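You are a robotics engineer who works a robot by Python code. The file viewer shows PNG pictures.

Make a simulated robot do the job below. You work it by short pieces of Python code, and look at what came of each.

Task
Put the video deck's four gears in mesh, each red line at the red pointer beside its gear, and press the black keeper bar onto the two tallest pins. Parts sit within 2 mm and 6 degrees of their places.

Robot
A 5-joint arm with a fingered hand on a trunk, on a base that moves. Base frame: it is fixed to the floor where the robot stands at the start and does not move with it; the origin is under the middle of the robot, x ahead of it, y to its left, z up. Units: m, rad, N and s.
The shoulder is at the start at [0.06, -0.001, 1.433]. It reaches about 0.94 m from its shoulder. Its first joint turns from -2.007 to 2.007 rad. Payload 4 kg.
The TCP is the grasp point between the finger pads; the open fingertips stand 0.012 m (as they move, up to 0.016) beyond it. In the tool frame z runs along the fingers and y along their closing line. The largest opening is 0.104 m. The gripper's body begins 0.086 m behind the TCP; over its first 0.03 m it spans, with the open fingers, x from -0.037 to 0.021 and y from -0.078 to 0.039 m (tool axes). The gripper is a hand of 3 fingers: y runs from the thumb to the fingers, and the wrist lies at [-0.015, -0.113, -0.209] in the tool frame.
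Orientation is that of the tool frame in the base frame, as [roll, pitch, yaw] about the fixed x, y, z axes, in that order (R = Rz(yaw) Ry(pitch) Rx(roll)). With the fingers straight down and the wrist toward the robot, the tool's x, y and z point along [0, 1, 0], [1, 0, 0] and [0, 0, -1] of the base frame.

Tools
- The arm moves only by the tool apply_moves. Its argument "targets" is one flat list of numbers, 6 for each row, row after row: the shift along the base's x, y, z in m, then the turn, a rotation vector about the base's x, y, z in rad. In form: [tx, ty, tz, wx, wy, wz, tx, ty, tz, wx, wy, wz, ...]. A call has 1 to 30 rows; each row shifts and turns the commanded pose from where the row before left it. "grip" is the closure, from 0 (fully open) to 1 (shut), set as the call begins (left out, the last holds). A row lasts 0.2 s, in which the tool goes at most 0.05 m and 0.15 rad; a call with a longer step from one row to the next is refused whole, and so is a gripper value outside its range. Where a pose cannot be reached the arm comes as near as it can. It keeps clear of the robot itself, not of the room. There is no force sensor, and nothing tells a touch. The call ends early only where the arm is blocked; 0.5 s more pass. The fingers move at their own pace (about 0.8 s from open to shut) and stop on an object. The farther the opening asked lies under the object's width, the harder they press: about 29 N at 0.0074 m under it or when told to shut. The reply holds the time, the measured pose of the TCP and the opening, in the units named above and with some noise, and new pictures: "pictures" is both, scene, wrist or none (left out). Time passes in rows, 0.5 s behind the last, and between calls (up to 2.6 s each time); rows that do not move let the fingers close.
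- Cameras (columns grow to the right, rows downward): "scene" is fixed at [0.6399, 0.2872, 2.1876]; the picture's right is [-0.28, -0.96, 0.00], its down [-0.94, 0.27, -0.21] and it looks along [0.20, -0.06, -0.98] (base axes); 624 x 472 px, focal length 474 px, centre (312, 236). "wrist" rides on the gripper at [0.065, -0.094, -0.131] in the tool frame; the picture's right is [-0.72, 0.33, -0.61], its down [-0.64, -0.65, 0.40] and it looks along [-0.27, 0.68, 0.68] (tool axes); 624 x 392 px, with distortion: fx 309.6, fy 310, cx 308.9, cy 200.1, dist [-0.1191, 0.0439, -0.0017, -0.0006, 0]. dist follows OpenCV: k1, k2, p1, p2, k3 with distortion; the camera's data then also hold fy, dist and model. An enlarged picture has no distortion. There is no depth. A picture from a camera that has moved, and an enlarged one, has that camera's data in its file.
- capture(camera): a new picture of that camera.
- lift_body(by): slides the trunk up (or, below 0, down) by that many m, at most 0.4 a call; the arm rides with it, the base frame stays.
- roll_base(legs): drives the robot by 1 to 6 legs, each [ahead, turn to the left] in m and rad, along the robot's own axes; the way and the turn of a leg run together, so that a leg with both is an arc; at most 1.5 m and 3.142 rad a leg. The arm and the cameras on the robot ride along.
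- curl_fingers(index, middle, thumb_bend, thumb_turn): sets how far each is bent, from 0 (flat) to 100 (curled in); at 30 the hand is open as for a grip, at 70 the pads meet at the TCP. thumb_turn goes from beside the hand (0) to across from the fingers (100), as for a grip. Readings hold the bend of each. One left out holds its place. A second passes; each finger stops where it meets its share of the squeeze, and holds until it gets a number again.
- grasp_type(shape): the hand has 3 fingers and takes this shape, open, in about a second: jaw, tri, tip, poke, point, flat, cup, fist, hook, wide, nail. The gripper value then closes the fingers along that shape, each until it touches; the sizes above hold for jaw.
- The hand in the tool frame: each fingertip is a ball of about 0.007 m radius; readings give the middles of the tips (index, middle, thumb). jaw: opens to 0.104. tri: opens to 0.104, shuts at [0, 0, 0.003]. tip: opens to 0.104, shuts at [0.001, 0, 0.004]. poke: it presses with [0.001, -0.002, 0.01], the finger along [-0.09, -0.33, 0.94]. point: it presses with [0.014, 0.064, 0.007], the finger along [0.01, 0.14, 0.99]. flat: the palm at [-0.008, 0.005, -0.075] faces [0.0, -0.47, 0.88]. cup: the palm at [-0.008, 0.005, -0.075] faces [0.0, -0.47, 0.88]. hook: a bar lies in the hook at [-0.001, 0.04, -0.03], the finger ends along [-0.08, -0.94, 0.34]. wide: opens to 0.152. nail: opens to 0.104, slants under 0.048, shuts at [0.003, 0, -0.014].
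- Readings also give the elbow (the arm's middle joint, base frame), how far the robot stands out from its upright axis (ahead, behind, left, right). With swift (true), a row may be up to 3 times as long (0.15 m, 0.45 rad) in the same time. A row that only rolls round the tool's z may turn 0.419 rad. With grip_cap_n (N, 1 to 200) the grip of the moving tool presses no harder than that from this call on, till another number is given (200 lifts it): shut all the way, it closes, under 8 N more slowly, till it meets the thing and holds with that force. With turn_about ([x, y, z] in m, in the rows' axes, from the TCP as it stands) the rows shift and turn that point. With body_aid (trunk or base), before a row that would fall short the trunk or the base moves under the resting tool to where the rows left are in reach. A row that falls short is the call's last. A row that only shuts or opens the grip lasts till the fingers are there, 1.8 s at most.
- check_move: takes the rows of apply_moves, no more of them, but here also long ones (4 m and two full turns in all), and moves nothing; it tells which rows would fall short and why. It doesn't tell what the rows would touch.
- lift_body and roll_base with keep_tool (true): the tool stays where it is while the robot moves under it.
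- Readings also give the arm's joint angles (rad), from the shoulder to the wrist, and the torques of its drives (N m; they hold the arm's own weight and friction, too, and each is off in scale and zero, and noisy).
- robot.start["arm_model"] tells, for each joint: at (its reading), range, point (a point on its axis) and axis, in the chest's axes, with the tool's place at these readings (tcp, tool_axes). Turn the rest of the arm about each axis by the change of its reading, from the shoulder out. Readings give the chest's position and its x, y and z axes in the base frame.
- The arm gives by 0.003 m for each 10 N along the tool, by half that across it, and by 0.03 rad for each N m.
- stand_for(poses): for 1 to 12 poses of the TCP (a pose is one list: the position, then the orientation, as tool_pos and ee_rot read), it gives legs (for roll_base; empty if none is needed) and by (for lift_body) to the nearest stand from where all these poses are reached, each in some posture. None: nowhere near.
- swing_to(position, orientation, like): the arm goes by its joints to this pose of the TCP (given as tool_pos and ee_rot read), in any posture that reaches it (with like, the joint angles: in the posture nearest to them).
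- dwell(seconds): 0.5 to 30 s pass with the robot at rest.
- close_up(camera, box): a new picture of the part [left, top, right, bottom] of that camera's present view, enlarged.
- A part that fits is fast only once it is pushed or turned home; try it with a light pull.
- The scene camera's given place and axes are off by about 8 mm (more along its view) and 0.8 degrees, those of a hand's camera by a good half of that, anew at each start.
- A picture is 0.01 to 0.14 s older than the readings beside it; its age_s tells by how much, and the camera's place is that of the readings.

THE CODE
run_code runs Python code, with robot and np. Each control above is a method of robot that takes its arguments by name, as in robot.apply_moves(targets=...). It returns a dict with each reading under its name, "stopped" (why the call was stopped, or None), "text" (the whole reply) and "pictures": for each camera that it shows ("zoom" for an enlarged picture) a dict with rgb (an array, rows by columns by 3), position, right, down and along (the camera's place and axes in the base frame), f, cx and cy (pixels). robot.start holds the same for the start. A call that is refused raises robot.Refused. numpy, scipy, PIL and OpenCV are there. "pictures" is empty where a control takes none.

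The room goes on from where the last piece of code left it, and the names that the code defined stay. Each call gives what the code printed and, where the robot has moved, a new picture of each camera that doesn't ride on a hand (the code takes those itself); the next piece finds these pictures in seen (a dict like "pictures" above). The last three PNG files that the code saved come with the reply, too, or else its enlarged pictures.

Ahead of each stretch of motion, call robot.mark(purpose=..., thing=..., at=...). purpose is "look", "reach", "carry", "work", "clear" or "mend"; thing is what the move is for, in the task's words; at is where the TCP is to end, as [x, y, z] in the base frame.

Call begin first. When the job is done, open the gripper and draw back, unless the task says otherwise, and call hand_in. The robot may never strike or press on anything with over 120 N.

Request:
begin()

```text
The code runs in /workdir/runs/start0.
t: 0.0
tool_pos: [0.3046, -0.142, 0.9642]
ee_rot: [2.645, -0.05, 0.988]
width: 0.1036
shape: jaw
bend: [30.0, 30.0, 30.0, 97.0]
fingertips: [[0.0053, 0.058, 0.0025], [-0.0105, 0.0589, 0.0038], [-0.0001, -0.0588, 0.0016]]
joint angles: [0.555, 1.688, 0.0, 2.288, 0.0, -1.965, 0.049]
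joint torques: [0.04, -18.44, 0.38, 4.49, -0.07, -0.89, -0.06]
elbow: [0.343, -0.1786, 1.3554]
trunk travel left (down, up): [-0.946, 0.044]
robot x, y, heading: [-0.0022, -0.001, -0.006]
stands out: [0.41, 0.289, 0.326, 0.326]
chest position: [-0.018, 0.0011, 1.4355]
chest axes: [[0.9999, -0.0078, 0.0124], [0.0078, 1.0, -0.0004], [-0.0124, 0.0005, 0.9999]]
at 0 s; pictures: scene
```

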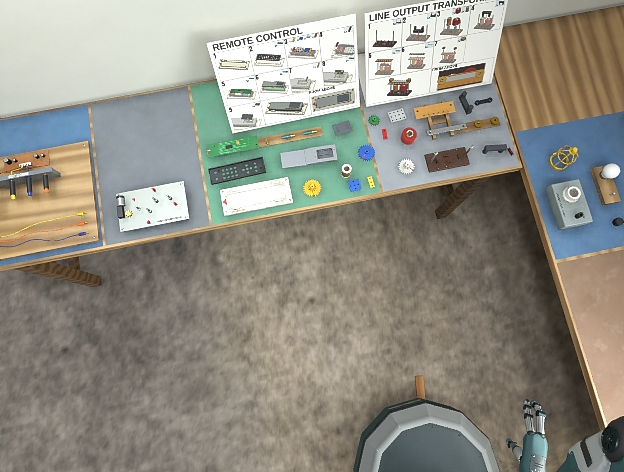

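```python
print(robot.start.keys())
print(robot.start['arm_model'])
s=robot.start['pictures']['scene']
print({k:v for k,v in s.items() if k!='rgb'})
from PIL import Image
for i,b in enumerate([[104,165,208,243],[290,135,394,213],[360,80,520,200]]):
    r=robot.close_up(camera='scene',box=b)
    z=r['pictures']['zoom']
    print({k:v for k,v in z.items() if k!='rgb'},z['rgb'].shape)
    Image.fromarray(z['rgb']).save(f'z{i}.png')
```

```text
dict_keys(['stopped', 'text', 't', 'tool_pos', 'ee_rot', 'width', 'shape', 'bend', 'fingertips', 'joint angles', 'joint torques', 'elbow', 'trunk travel left (down, up)', 'robot x, y, heading', 'stands out', 'chest position', 'chest axes', 'pictures', 'arm_model'])
{'at': [0.55501, 1.68808, 0.0, 2.28778, 0.0, -1.96594, 0.04835], 'range': [[-1.95477, 1.95477], [-0.31416, 2.70526], [0.0, 0.0], [0.03491, 2.56563], [0.0, 0.0], [-2.00713, 2.00713], [-3.00197, 3.00197]], 'point': [[0.0765, -0.0006, -0.1032], [0.0777, -0.0006, -0.0032], [0.1635, -0.0539, -0.0162], [0.3595, -0.1759, -0.0836], [0.3081, -0.1448, -0.1869], [0.1542, -0.0505, -0.3469], [0.2077, -0.0839, -0.3773]], 'axis': [[-0.0124, 0.0004, -0.9999], [0.5269, 0.8499, -0.0062], [0.0, 0.0, 0.0], [0.5269, 0.8499, -0.0062], [0.0, 0.0, 0.0], [0.5269, 0.8499, -0.0062], [0.7639, -0.4768, -0.435]], 'slides': [False, False, False, False, False, False, False], 'tcp': [0.33, -0.1407, -0.4805], 'tool_axes': [[0.5443, 0.838, 0.0374], [0.7366, -0.4989, 0.4567], [0.4014, -0.221, -0.8888]]}
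{'position': array([0.6399, 0.2872, 2.1876]), 'right': array([-0.2766, -0.961 ,  0.    ]), 'down': array([-0.9402,  0.2706, -0.2068]), 'along': array([ 0.1987, -0.0572, -0.9784]), 'f': 473.5, 'cx': 312.0, 'cy': 236.0, 'age_s': 0.107}
{'position': array([0.6399, 0.2872, 2.1876]), 'right': array([-0.2766, -0.961 ,  0.    ]), 'down': array([-0.9402,  0.2706, -0.2068]), 'along': array([ 0.1987, -0.0572, -0.9784]), 'f': 2840.9, 'cx': 1248.0, 'cy': 428.0, 'age_s': 0.107} (472, 624, 3)
{'position': array([0.6399, 0.2872, 2.1876]), 'right': array([-0.2766, -0.961 ,  0.    ]), 'down': array([-0.9402,  0.2706, -0.2068]), 'along': array([ 0.1987, -0.0572, -0.9784]), 'f': 2840.9, 'cx': 132.0, 'cy': 608.0, 'age_s': 0.107} (472, 624, 3)
{'position': array([0.6399, 0.2872, 2.1876]), 'right': array([-0.2766, -0.961 ,  0.    ]), 'down': array([-0.9402,  0.2706, -0.2068]), 'along': array([ 0.1987, -0.0572, -0.9784]), 'f': 1846.6, 'cx': -187.2, 'cy': 610.4, 'age_s': 0.107} (472, 624, 3)
at 0 s; pictures: z0.png, z1.png, z2.png
```

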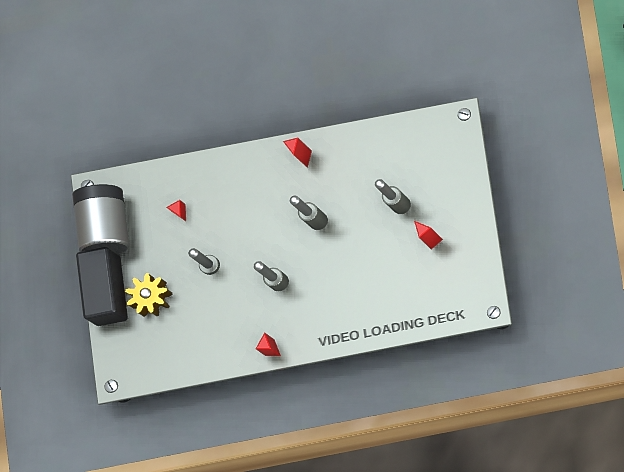

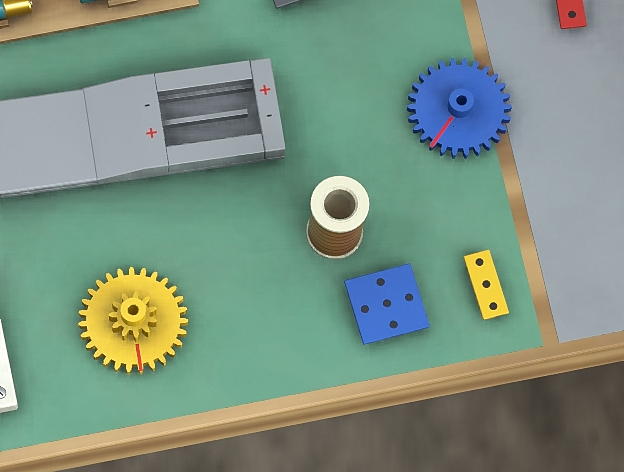

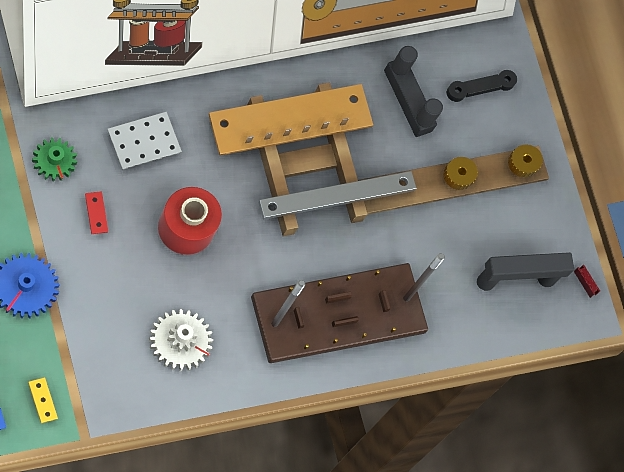

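```python
import cv2
def zoom(b,name,cam='scene',up=1):
    r=robot.close_up(camera=cam,box=b)
    z=r['pictures']['zoom']
    im=Image.fromarray(z['rgb'])
    if up!=1: im=im.resize((im.width*up,im.height*up),Image.BICUBIC)
    if name: im.save(name+'.png')
    return z
Z={}
Z['deck']=zoom([112,175,192,235],'a',up=2)
Z['gw']=zoom([345,105,445,181],'b',up=2)
Z['bar']=zoom([440,75,520,135],'c',up=2)
for k in Z: print({k:v for k,v in Z[k].items() if k!='rgb'},Z[k]['rgb'].shape)
```

```text
{'position': array([0.6399, 0.2872, 2.1876]), 'right': array([-0.2766, -0.961 ,  0.    ]), 'down': array([-0.9402,  0.2706, -0.2068]), 'along': array([ 0.1987, -0.0572, -0.9784]), 'f': 3693.2, 'cx': 1560.0, 'cy': 477.8, 'age_s': 0.107} (472, 624, 3)
{'position': array([0.6399, 0.2872, 2.1876]), 'right': array([-0.2766, -0.961 ,  0.    ]), 'down': array([-0.9402,  0.2706, -0.2068]), 'along': array([ 0.1987, -0.0572, -0.9784]), 'f': 2940.6, 'cx': -203.5, 'cy': 813.6, 'age_s': 0.107} (472, 624, 3)
{'position': array([0.6399, 0.2872, 2.1876]), 'right': array([-0.2766, -0.961 ,  0.    ]), 'down': array([-0.9402,  0.2706, -0.2068]), 'along': array([ 0.1987, -0.0572, -0.9784]), 'f': 3693.2, 'cx': -998.4, 'cy': 1257.8, 'age_s': 0.107} (472, 624, 3)
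at 0 s; pictures: a.png, b.png, c.png
```

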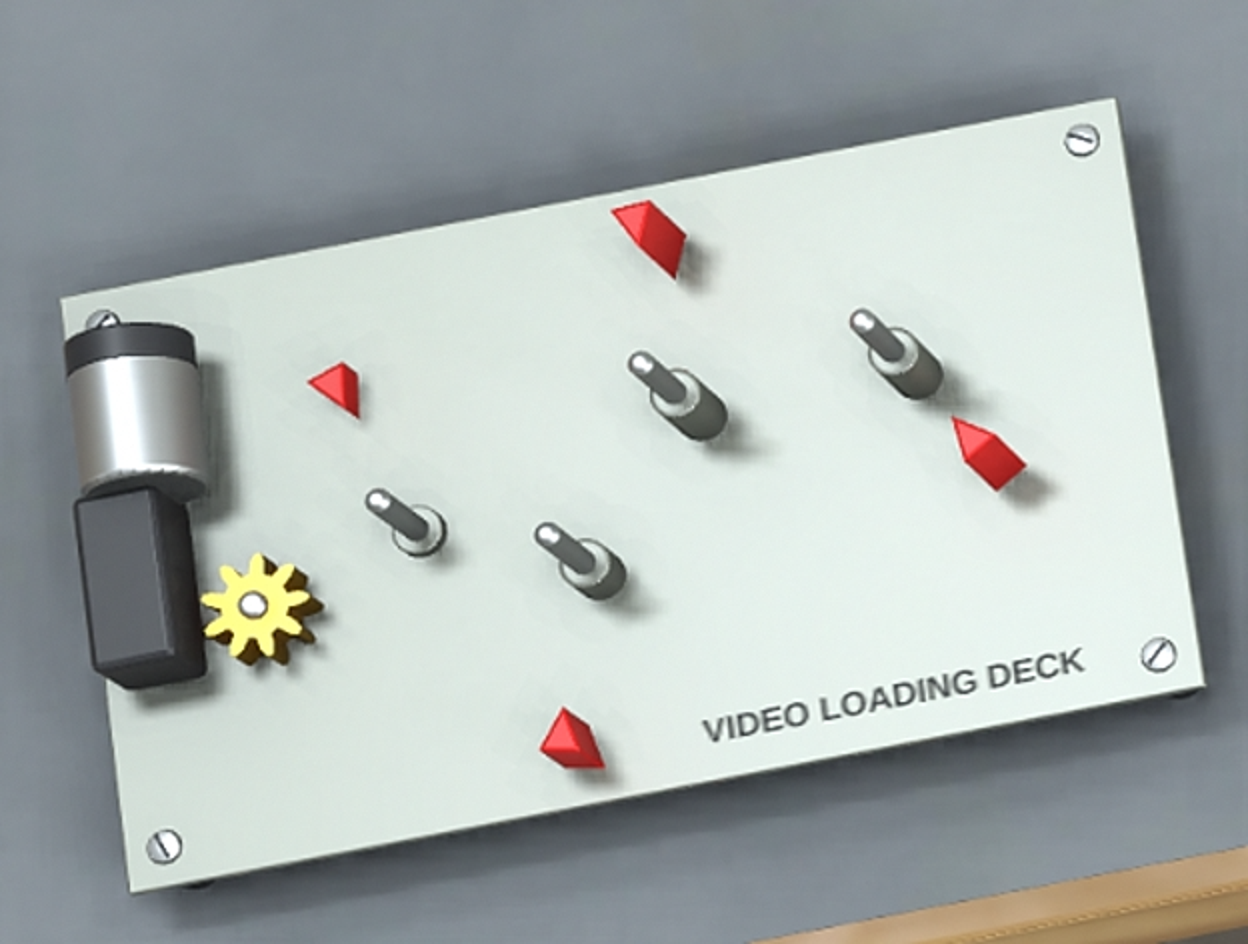

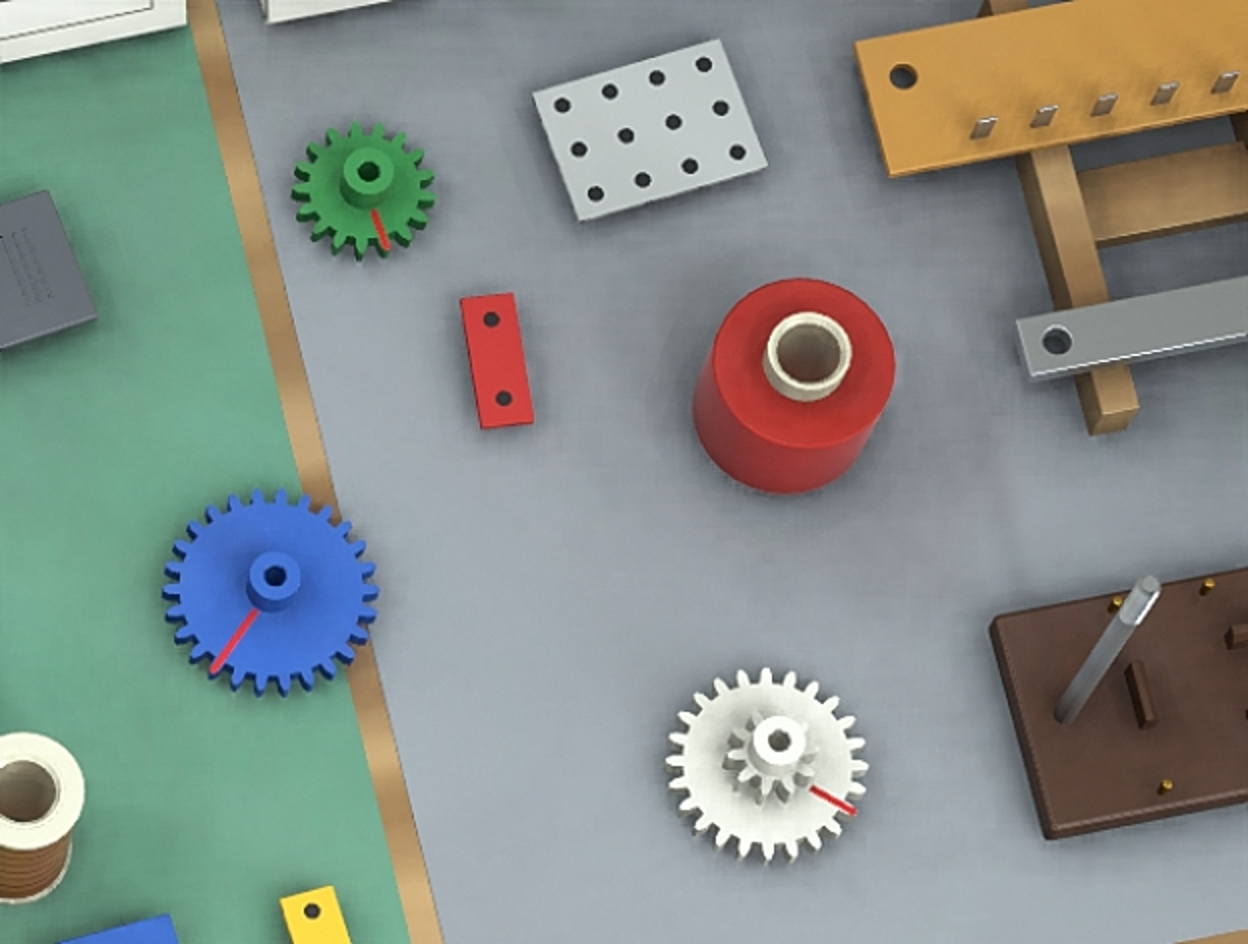

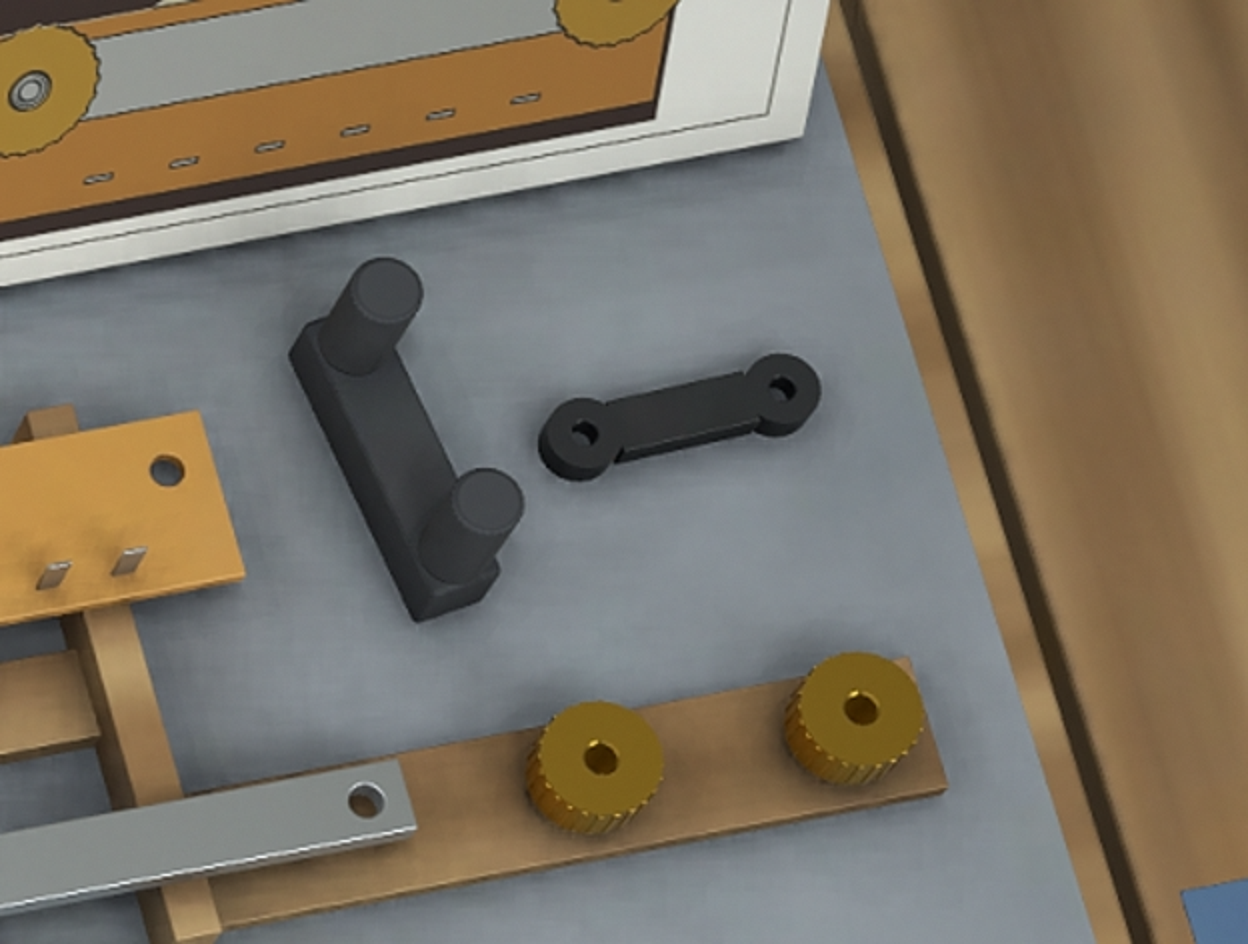

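```python
r=robot.capture(camera='wrist')
w0=r['pictures']['wrist']
print({k:v for k,v in w0.items() if k!='rgb'})
Image.fromarray(w0['rgb']).resize((1248,784),Image.BICUBIC).save('a.png')
Image.fromarray(s['rgb']).resize((1872,1416),Image.BICUBIC).save('b.png')
def ray(p,u,v):
    x=(u-p['cx'])/p.get('fx',p['f']); y=(v-p['cy'])/p.get('fy',p['f'])
    if 'dist' in p and p['dist'] is not None:
        K=np.array([[p['f'],0,p['cx']],[0,p.get('fy',p['f']),p['cy']],[0,0,1]])
        x,y=cv2.undistortPoints(np.array([[[u,v]]],float),K,np.array(p['dist'],float))[0,0]
    d=np.array(p['along'])+x*np.array(p['right'])+y*np.array(p['down'])
    return np.array(p['position']),d/np.linalg.norm(d)
def onz(p,u,v,z):
    o,d=ray(p,u,v); return o+d*(z-o[2])/d[2]
for z in [0.7,0.8,0.9]:
    print(z)
    for n,(u,v) in dict(deck=(153,206),yel=(312,187),blue=(366,152),green=(374,120),white=(406,165),bar=(483,102),edgeL=(0,268),edgeR=(521,169),c2=(600,425),stool=(420,377)).items():
        print(n,onz(s,u,v,z).round(3))
```

```text
{'position': array([ 0.2174, -0.0107,  1.0395]), 'right': array([-0.4175, -0.6269,  0.6577]), 'down': array([-0.6532, -0.2961, -0.6969]), 'along': array([ 0.6316, -0.7207, -0.2859]), 'f': 309.6, 'cx': 308.9, 'cy': 200.1, 'fy': 310.0, 'dist': array([-0.1191,  0.0439, -0.0017, -0.0006,  0.    ]), 'model': 'radial', 'age_s': 0.093}
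0.7
deck [1.181 0.67  0.7  ]
yel [1.1   0.155 0.7  ]
blue [ 1.167 -0.052  0.7  ]
green [ 1.27  -0.113  0.7  ]
white [ 1.087 -0.166  0.7  ]
bar [ 1.23 -0.49  0.7 ]
edgeL [1.116 1.178 0.7  ]
edgeR [ 0.968 -0.527  0.7  ]
c2 [ 0.156 -0.461  0.7  ]
stool [0.433 0.007 0.7  ]
0.8
deck [1.145 0.644 0.8  ]
yel [1.069 0.164 0.8  ]
blue [ 1.132 -0.029  0.8  ]
green [ 1.227 -0.086  0.8  ]
white [ 1.057 -0.135  0.8  ]
bar [ 1.19  -0.438  0.8  ]
edgeL [1.084 1.118 0.8  ]
edgeR [ 0.946 -0.473  0.8  ]
c2 [ 0.189 -0.411  0.8  ]
stool [0.447 0.026 0.8  ]
0.9
deck [1.108 0.618 0.9  ]
yel [1.038 0.173 0.9  ]
blue [ 1.097 -0.006  0.9  ]
green [ 1.185 -0.059  0.9  ]
white [ 1.027 -0.105  0.9  ]
bar [ 1.151 -0.386  0.9  ]
edgeL [1.052 1.058 0.9  ]
edgeR [ 0.924 -0.418  0.9  ]
c2 [ 0.221 -0.361  0.9  ]
stool [0.461 0.045 0.9  ]
at 0 s; pictures: a.png, b.png
```

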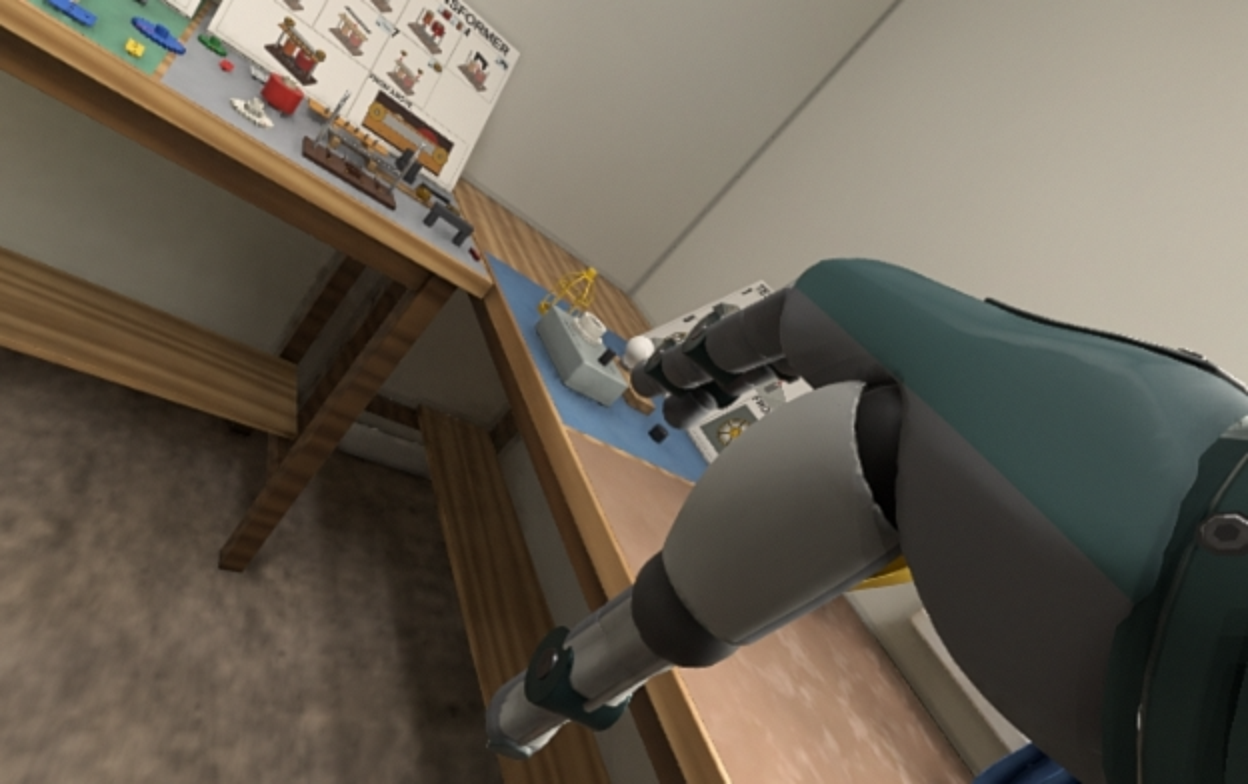

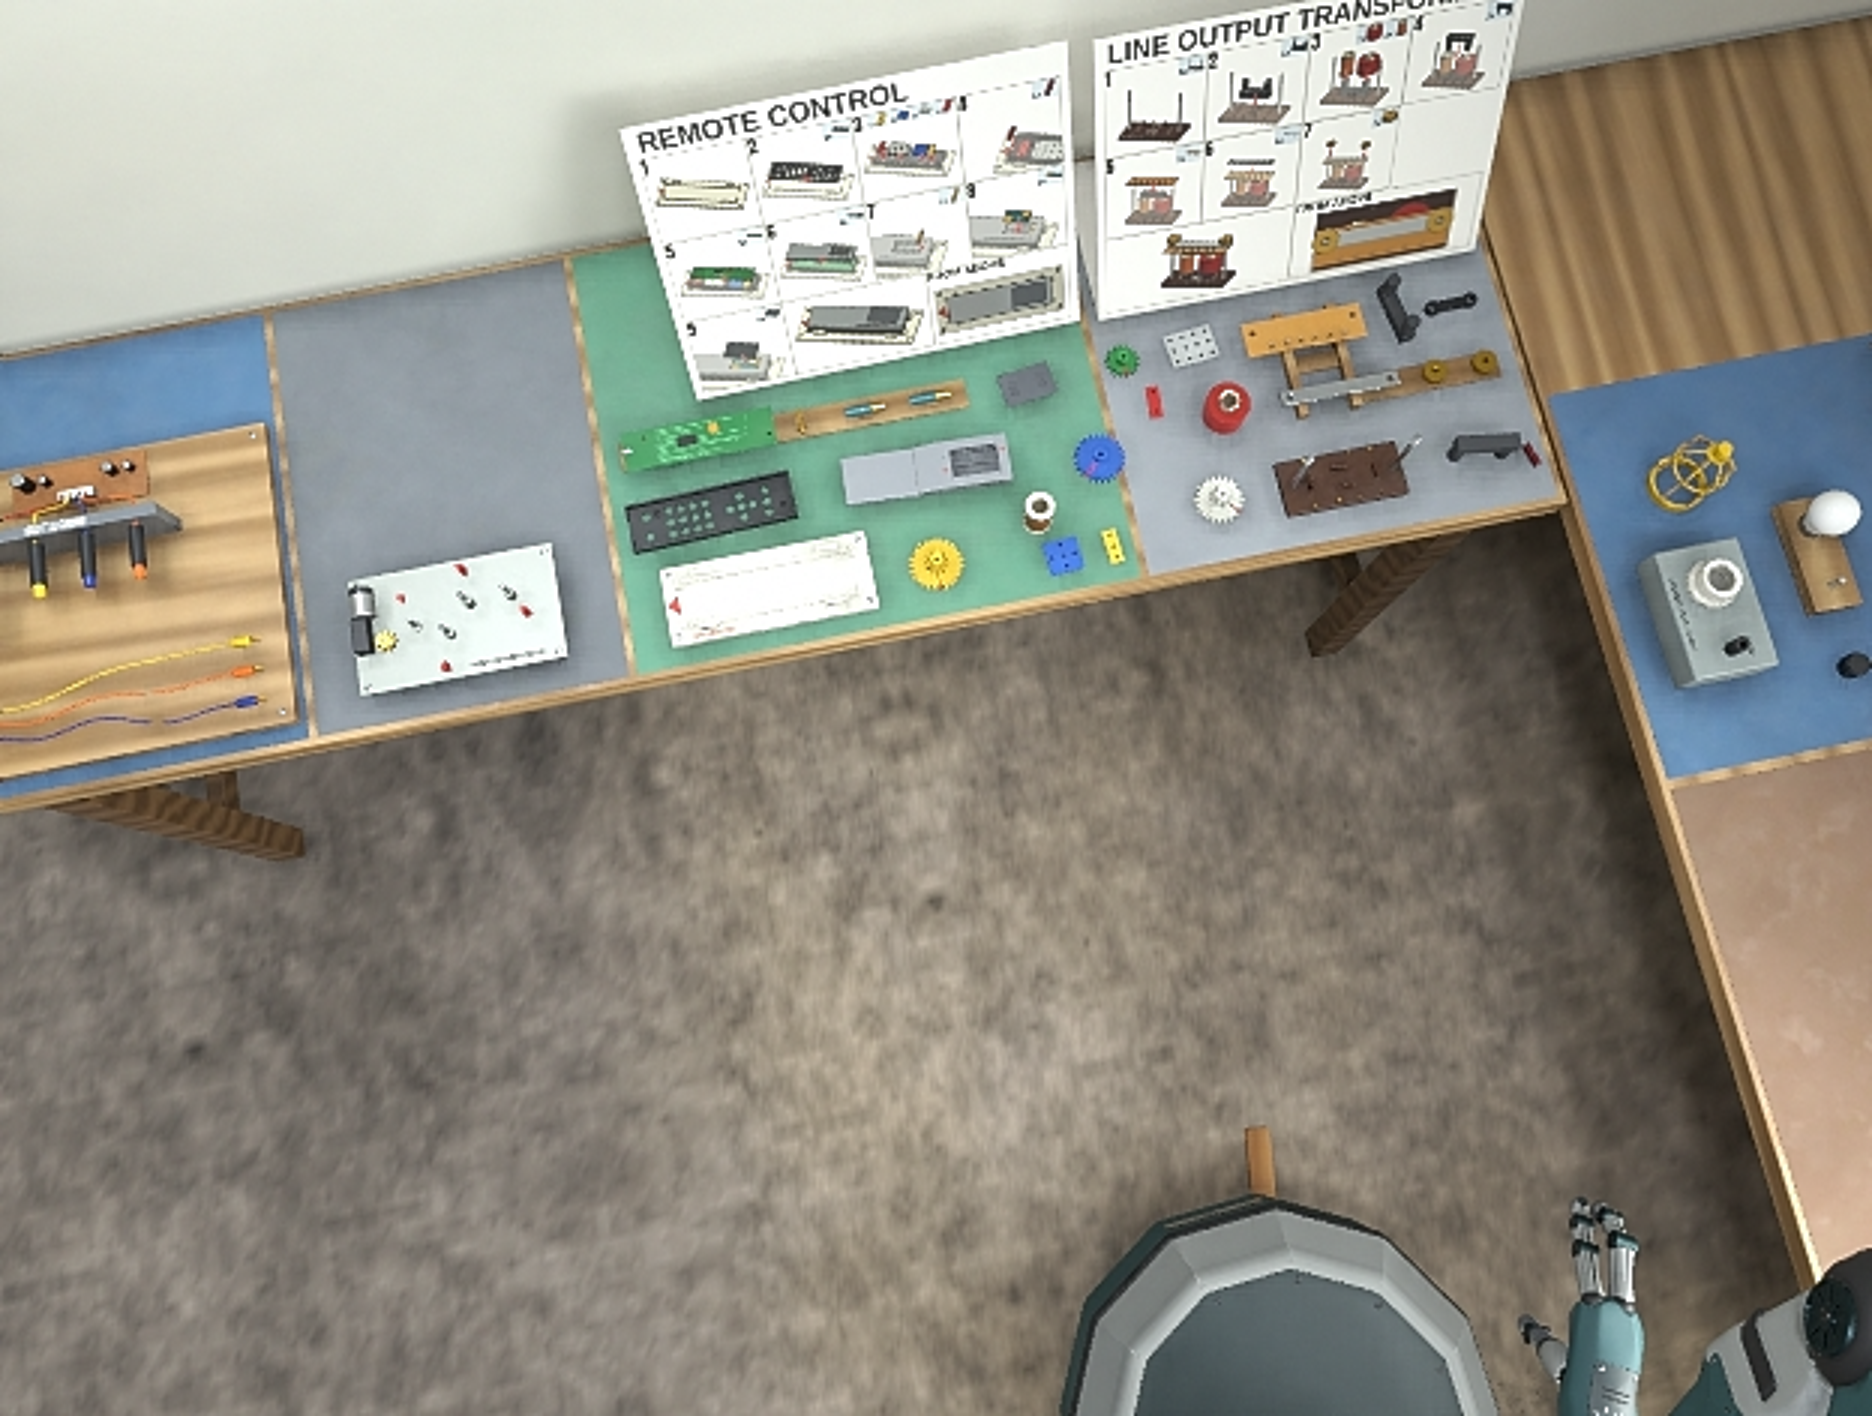

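```python
zw=zoom([40,0,170,82],'a',cam='wrist',up=2)
print({k:v for k,v in zw.items() if k!='rgb'},zw['rgb'].shape)
Z['yel']=zoom([292,172,332,202],'b',up=2)
Z['white']=zoom([386,150,426,180],'c',up=2)
for k in ['yel','white']: print({k:v for k,v in Z[k].items() if k!='rgb'},Z[k]['rgb'].shape)
```

```text
{'position': array([ 0.2174, -0.0107,  1.0395]), 'right': array([-0.4175, -0.6269,  0.6577]), 'down': array([-0.6532, -0.2961, -0.6969]), 'along': array([ 0.6316, -0.7207, -0.2859]), 'f': 1285.1, 'cx': 1215.2, 'cy': 895.6, 'age_s': 0.093} (388, 624, 3)
{'position': array([0.6399, 0.2872, 2.1876]), 'right': array([-0.2766, -0.961 ,  0.    ]), 'down': array([-0.9402,  0.2706, -0.2068]), 'along': array([ 0.1987, -0.0572, -0.9784]), 'f': 7386.5, 'cx': 312.0, 'cy': 1000.4, 'age_s': 0.107} (472, 624, 3)
{'position': array([0.6399, 0.2872, 2.1876]), 'right': array([-0.2766, -0.961 ,  0.    ]), 'down': array([-0.9402,  0.2706, -0.2068]), 'along': array([ 0.1987, -0.0572, -0.9784]), 'f': 7386.5, 'cx': -1154.4, 'cy': 1343.6, 'age_s': 0.107} (472, 624, 3)
at 0 s; pictures: a.png, b.png, c.png
```

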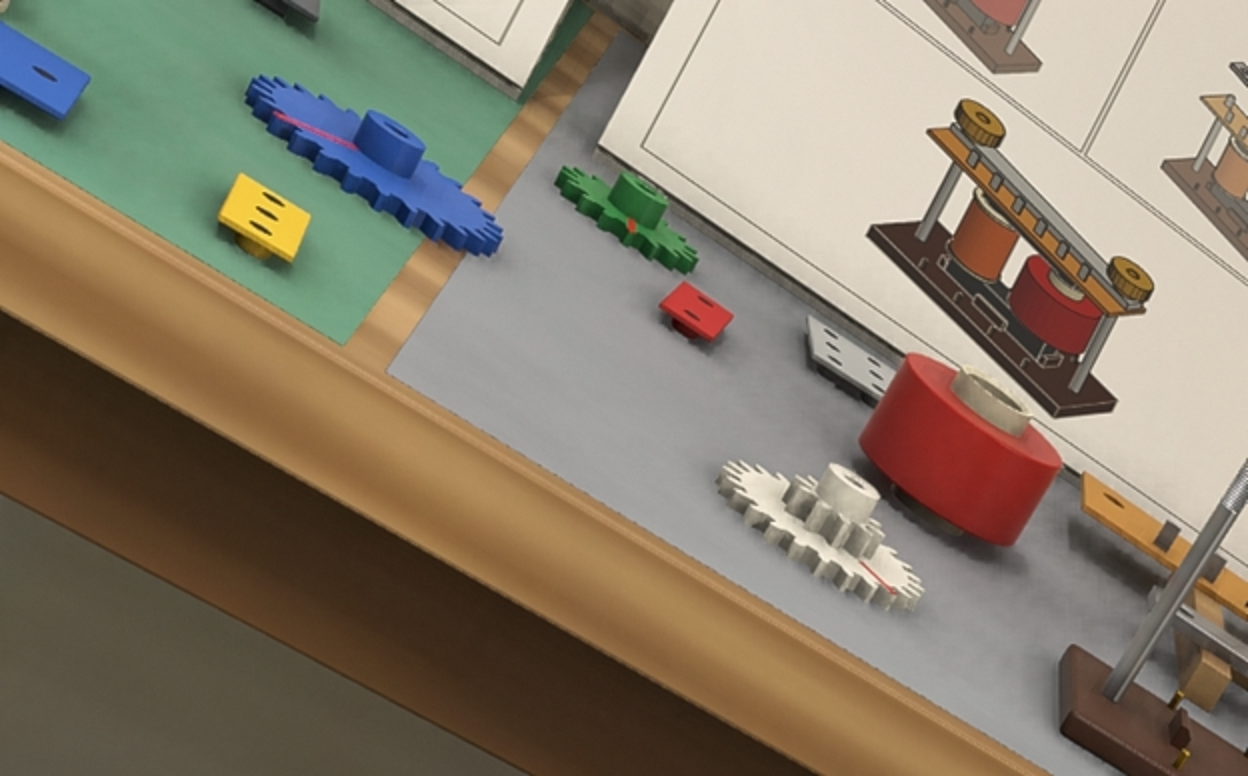

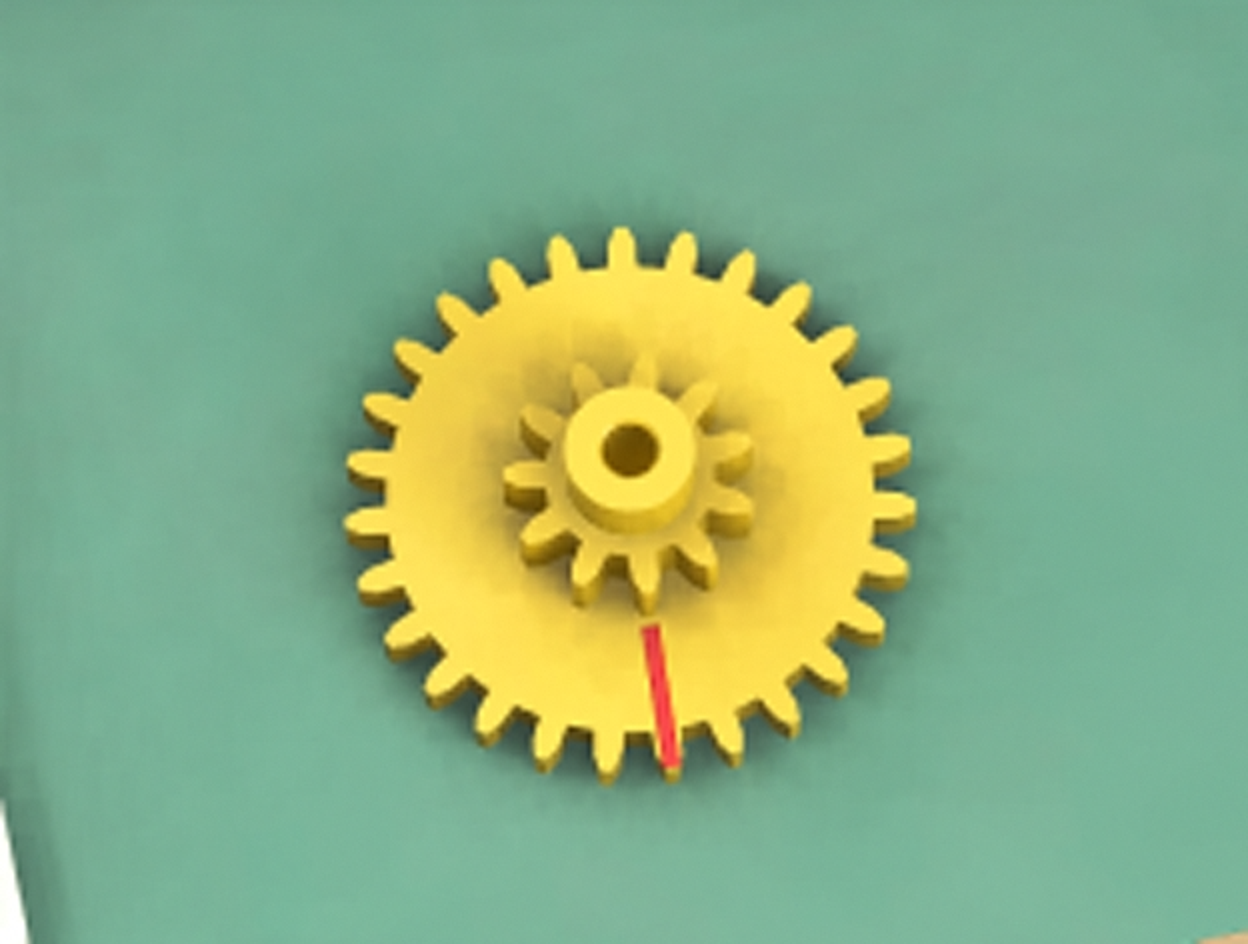

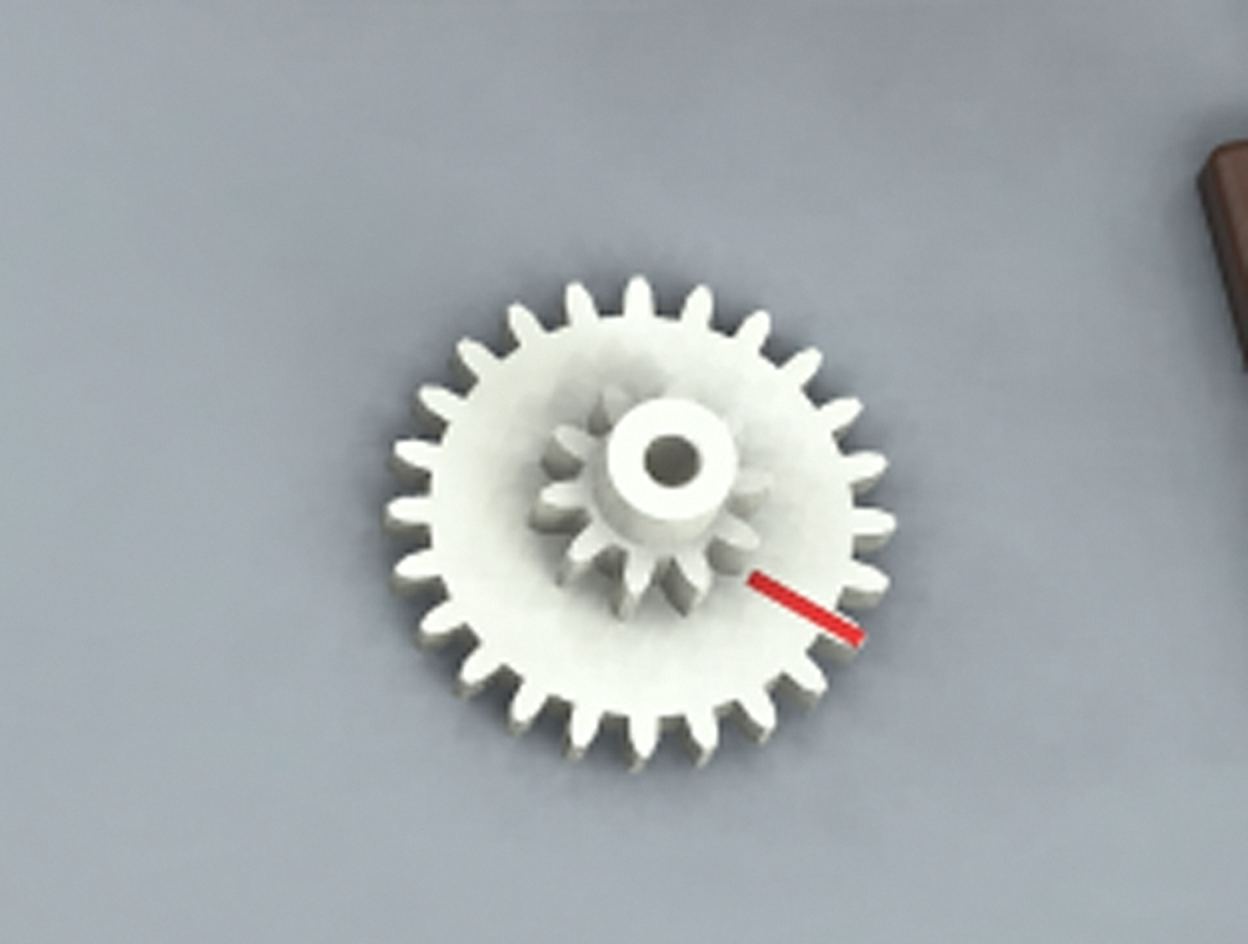

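```python
def tri(obs):
    A=np.zeros((3,3));b=np.zeros(3)
    rs=[ray(*o) for o in obs]
    for o,d in rs:
        M=np.eye(3)-np.outer(d,d);A+=M;b+=M@o
    p=np.linalg.solve(A,b)
    return p,[np.linalg.norm(np.cross(p-o,d)) for o,d in rs]
def h(u,v,k=2): return ((u+0.5)/k-0.5,(v+0.5)/k-0.5)
print(tri([(Z['gw'],*h(779,740)),(zw,*h(853,480))]))
print(tri([(Z['gw'],*h(275,576)),(zw,*h(396,128))]))
print(tri([(Z['gw'],*h(368,172)),(zw,*h(645,187))]))
print(tri([(s,1143/3,574/3),(zw,*h(388,372))]))
print(tri([(Z['gw'],*h(1046,838)),(zw,*h(1064,735))]))
```

```text
(array([ 1.05400524, -0.1370913 ,  0.81065318]), [np.float64(0.0001504814296010811), np.float64(0.00015048142960116435)])
(array([ 1.13172335, -0.03189818,  0.8046987 ]), [np.float64(0.00040101917866468625), np.float64(0.00040101917866463193)])
(array([ 1.22876519, -0.08677377,  0.80531763]), [np.float64(0.00017651487857676991), np.float64(0.00017651487857674636)])
(array([ 1.00092524, -0.04185749,  0.78787374]), [np.float64(0.0037791009083529225), np.float64(0.003779100908352943)])
(array([ 1.01701224, -0.19949772,  0.79059613]), [np.float64(0.00043609478678436806), np.float64(0.00043609478678427775)])
at 0 s; pictures: none, as the robot has not moved
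```

```python
D=Z['deck']
zp=0.800
def proj(p,X):
    X=np.asarray(X,float);d=X-np.array(p['position'])
    x=d@np.array(p['right'])/(d@np.array(p['along']));y=d@np.array(p['down'])/(d@np.array(p['along']))
    if p.get('dist') is not None:
        k1,k2,p1,p2,k3=p['dist'];r2=x*x+y*y;f=1+k1*r2+k2*r2*r2
        x,y=x*f+2*p1*x*y+p2*(r2+2*x*x),y*f+p1*(r2+2*y*y)+2*p2*x*y
    return np.stack([p['cx']+p['f']*x,p['cy']+p.get('fy',p['f'])*y],-1)
def height(p,u,v,xy):
    o,d=ray(p,u,v); t=((np.array(xy)-o[:2])@d[:2])/(d[:2]@d[:2]); q=o+t*d
    return q[2],np.linalg.norm(q[:2]-xy)
base={'m':(275,622),'p1':(422,533),'p2':(601,575),'p3':(702,415),'p4':(918,373)}
sh={'p1':(418,529),'p2':(585,563),'p3':(676,393),'p4':(894,351)}
top={'m':(253,604),'p1':(378,500),'p2':(547,534),'p3':(641,363),'p4':(862,320)}
P={}
for k in base:
    P[k]=onz(D,*h(*base[k]),zp)
    print(k,P[k].round(4),'top',np.round(height(D,*h(*top[k]),P[k][:2]),4), 'sh',np.round(height(D,*h(*sh[k]),P[k][:2]),4) if k in sh else '')
ks=list(P)
for a,b in zip(ks,ks[1:]): print(a,b,np.linalg.norm(P[a]-P[b]))
for c in [(62,299),(1114,98),(1205,686),(132,892)]: print(onz(D,*h(*c),zp).round(4))
Z['p12']=zoom([122,192,162,222],'a',up=2)
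Z['p34']=zoom([146,184,186,214],'b',up=2)
Z['pl']=zoom([128,200,168,230],'c',up=2)
```

```text
m [1.1379 0.7179 0.8   ] top [8.121e-01 5.000e-04] sh 
p1 [1.1475 0.6869 0.8   ] top [8.237e-01 1.000e-04] sh [8.025e-01 2.000e-04]
p2 [1.1296 0.6552 0.8   ] top [8.306e-01 1.000e-04] sh [8.091e-01 1.000e-04]
p3 [1.1558 0.6295 0.8   ] top [8.359e-01 1.000e-04] sh [8.155e-01 1.000e-04]
p4 [1.1525 0.5872 0.8   ] top [8.361e-01 2.000e-04] sh [8.154e-01 2.000e-04]
m p1 0.032491544122419294
p1 p2 0.03637741983346194
p2 p3 0.03665058539346678
p3 p4 0.04246335644499269
[1.2135 0.7449 0.8   ]
[1.1968 0.5379 0.8   ]
[1.0756 0.5475 0.8   ]
[1.0928 0.755  0.8   ]
at 0 s; pictures: a.png, b.png, c.png
```

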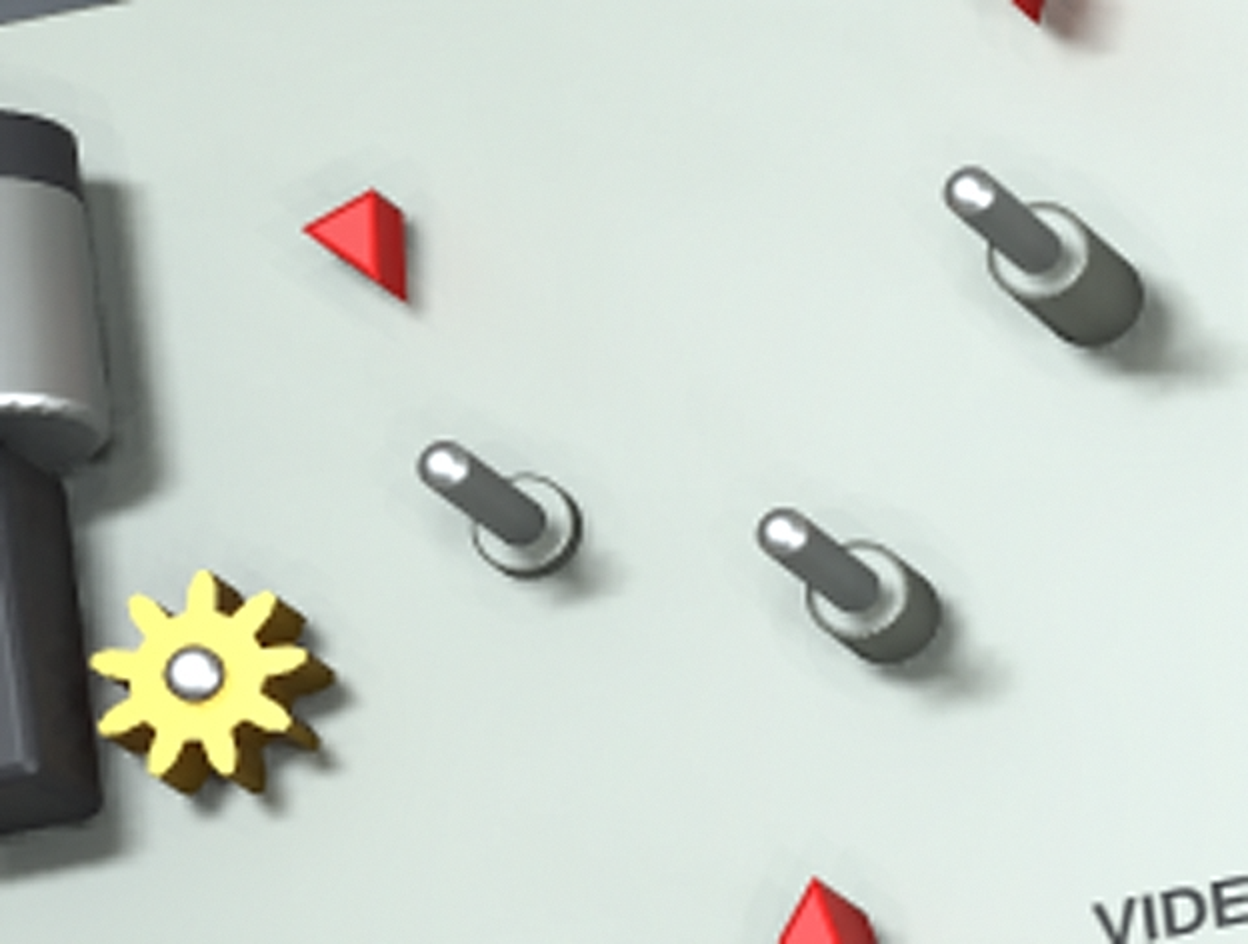

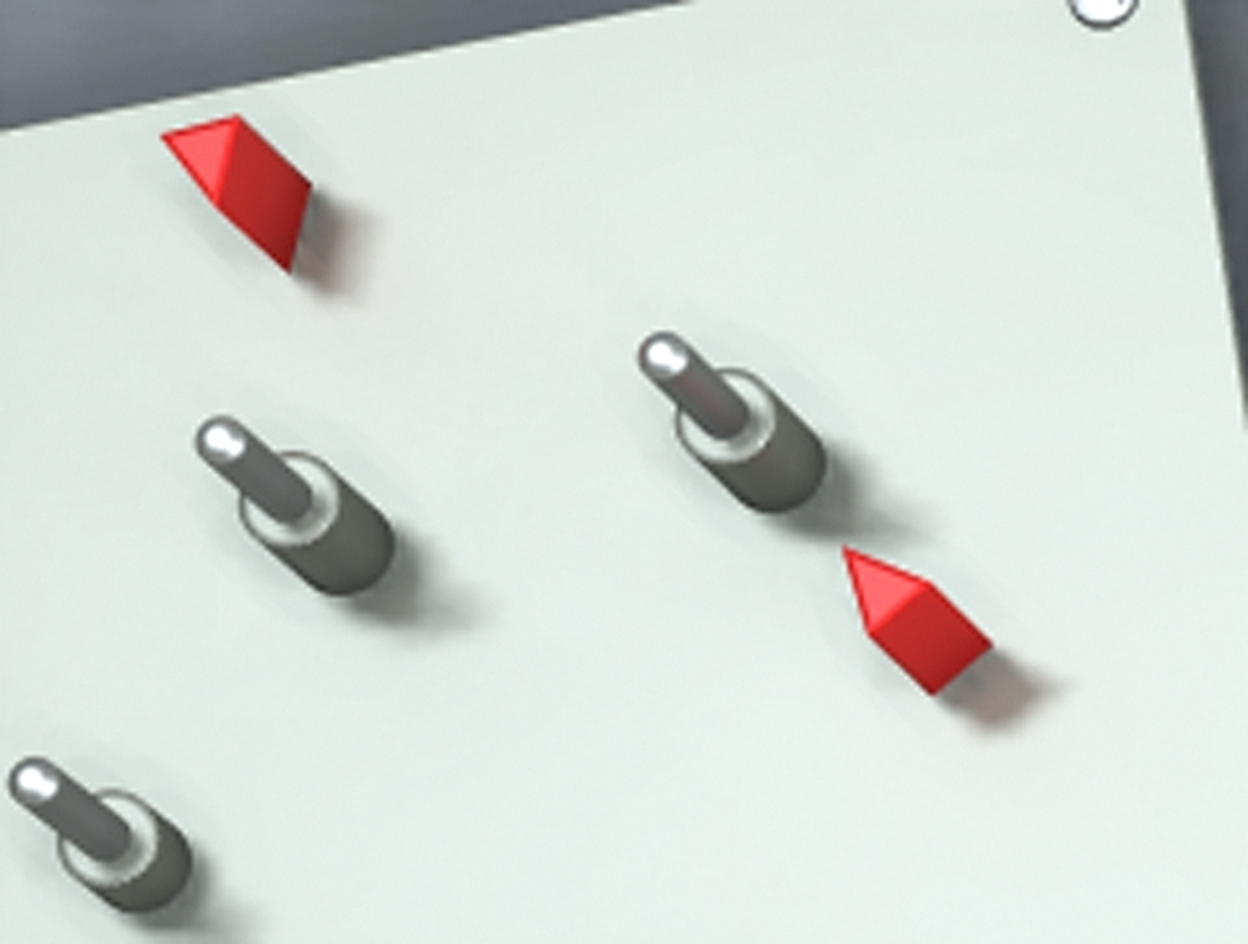

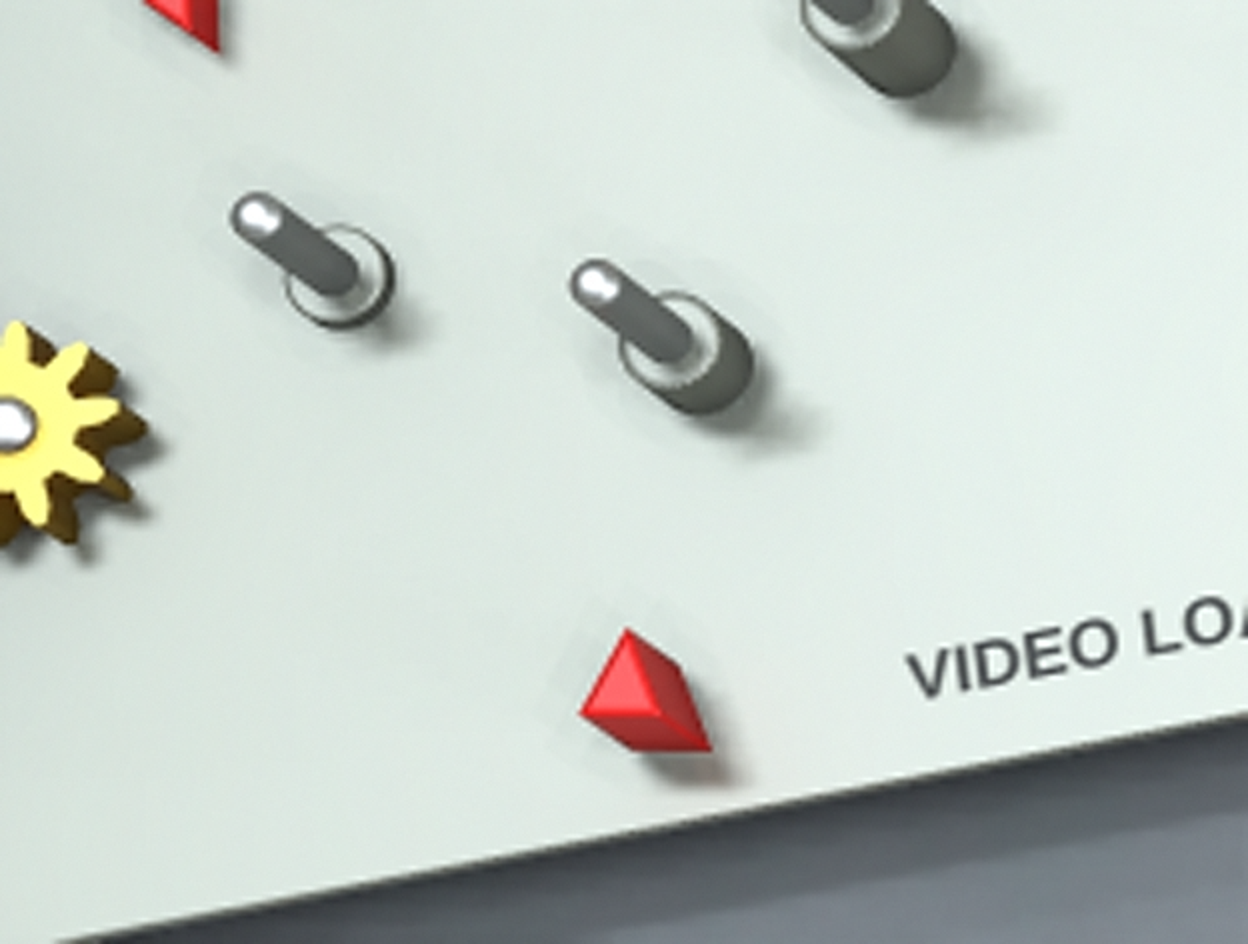

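```python
Z['blue']=zoom([346,137,386,167],'a',up=2)
Z['green']=zoom([354,105,394,135],'b',up=2)
Z['bar2']=zoom([463,86,503,116],'c',up=2)
def ang(v): return np.degrees(np.arctan2(v[1],v[0]))
# pins from high zoom
P1=onz(Z['p12'],*h(531,528),zp);P2=onz(Z['p12'],*h(888,613),zp);P3=onz(Z['p34'],*h(345,546),zp);P4=onz(Z['p34'],*h(776,464),zp)
print(P1,P2,P3,P4)
t1=onz(Z['p12'],*h(407,302),zp)
t3=onz(Z['p34'],*h(290,273),zp)
b2=(onz(Z['pl'],*h(633,750),zp)+onz(Z['pl'],*h(712,750),zp))/2
b4=(onz(Z['p34'],*h(934,695),zp)+onz(Z['p34'],*h(993,645),zp))/2
for n,t,p in [(1,t1,P1),(2,b2,P2),(3,t3,P3),(4,b4,P4)]: print(n,ang(t-p),np.linalg.norm(t-p))
zt=0.79
for n,z,a,b in [('white',Z['white'],(750,577),(862,640)),('yel',Z['yel'],(651,626),(671,768))]:
    print(n,ang(onz(z,*h(*b),zt+.005)-onz(z,*h(*a),zt+.005)))
for n,z,a,b in [('blue',Z['gw'],(256,613),(213,671)),('green',Z['gw'],(374,211),(386,248))]:
    print(n,ang(onz(z,*h(*b),zt+.005)-onz(z,*h(*a),zt+.005)))
a=onz(Z['bar'],*h(584,433),zt+.008);b=onz(Z['bar'],*h(783,388),zt+.008)
print(a,b,np.linalg.norm(a-b),ang(b-a),ang(P4-P3),np.linalg.norm(P4-P3))
```

```text
[1.14785969 0.68683076 0.8       ] [1.1298935  0.65527179 0.8       ] [1.15562271 0.62932654 0.8       ] [1.15212617 0.58713263 0.8       ]
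1 15.153614782072648 0.02665690478495852
2 163.92750558843196 0.0385611738624306
3 -1.3885258392308748 0.028679895350183143
4 -152.90533936289026 0.028564727361254694
white -137.3668543395974
yel 171.61631338784755
blue 128.10553756637063
green 179.2516596838319
[ 1.19452745 -0.42146783  0.798     ] [ 1.19268057 -0.46408929  0.798     ] 0.04266145636985819 -92.48120230678859 -94.73718545504121 0.042338534786092195
at 0 s; pictures: a.png, b.png, c.png
```

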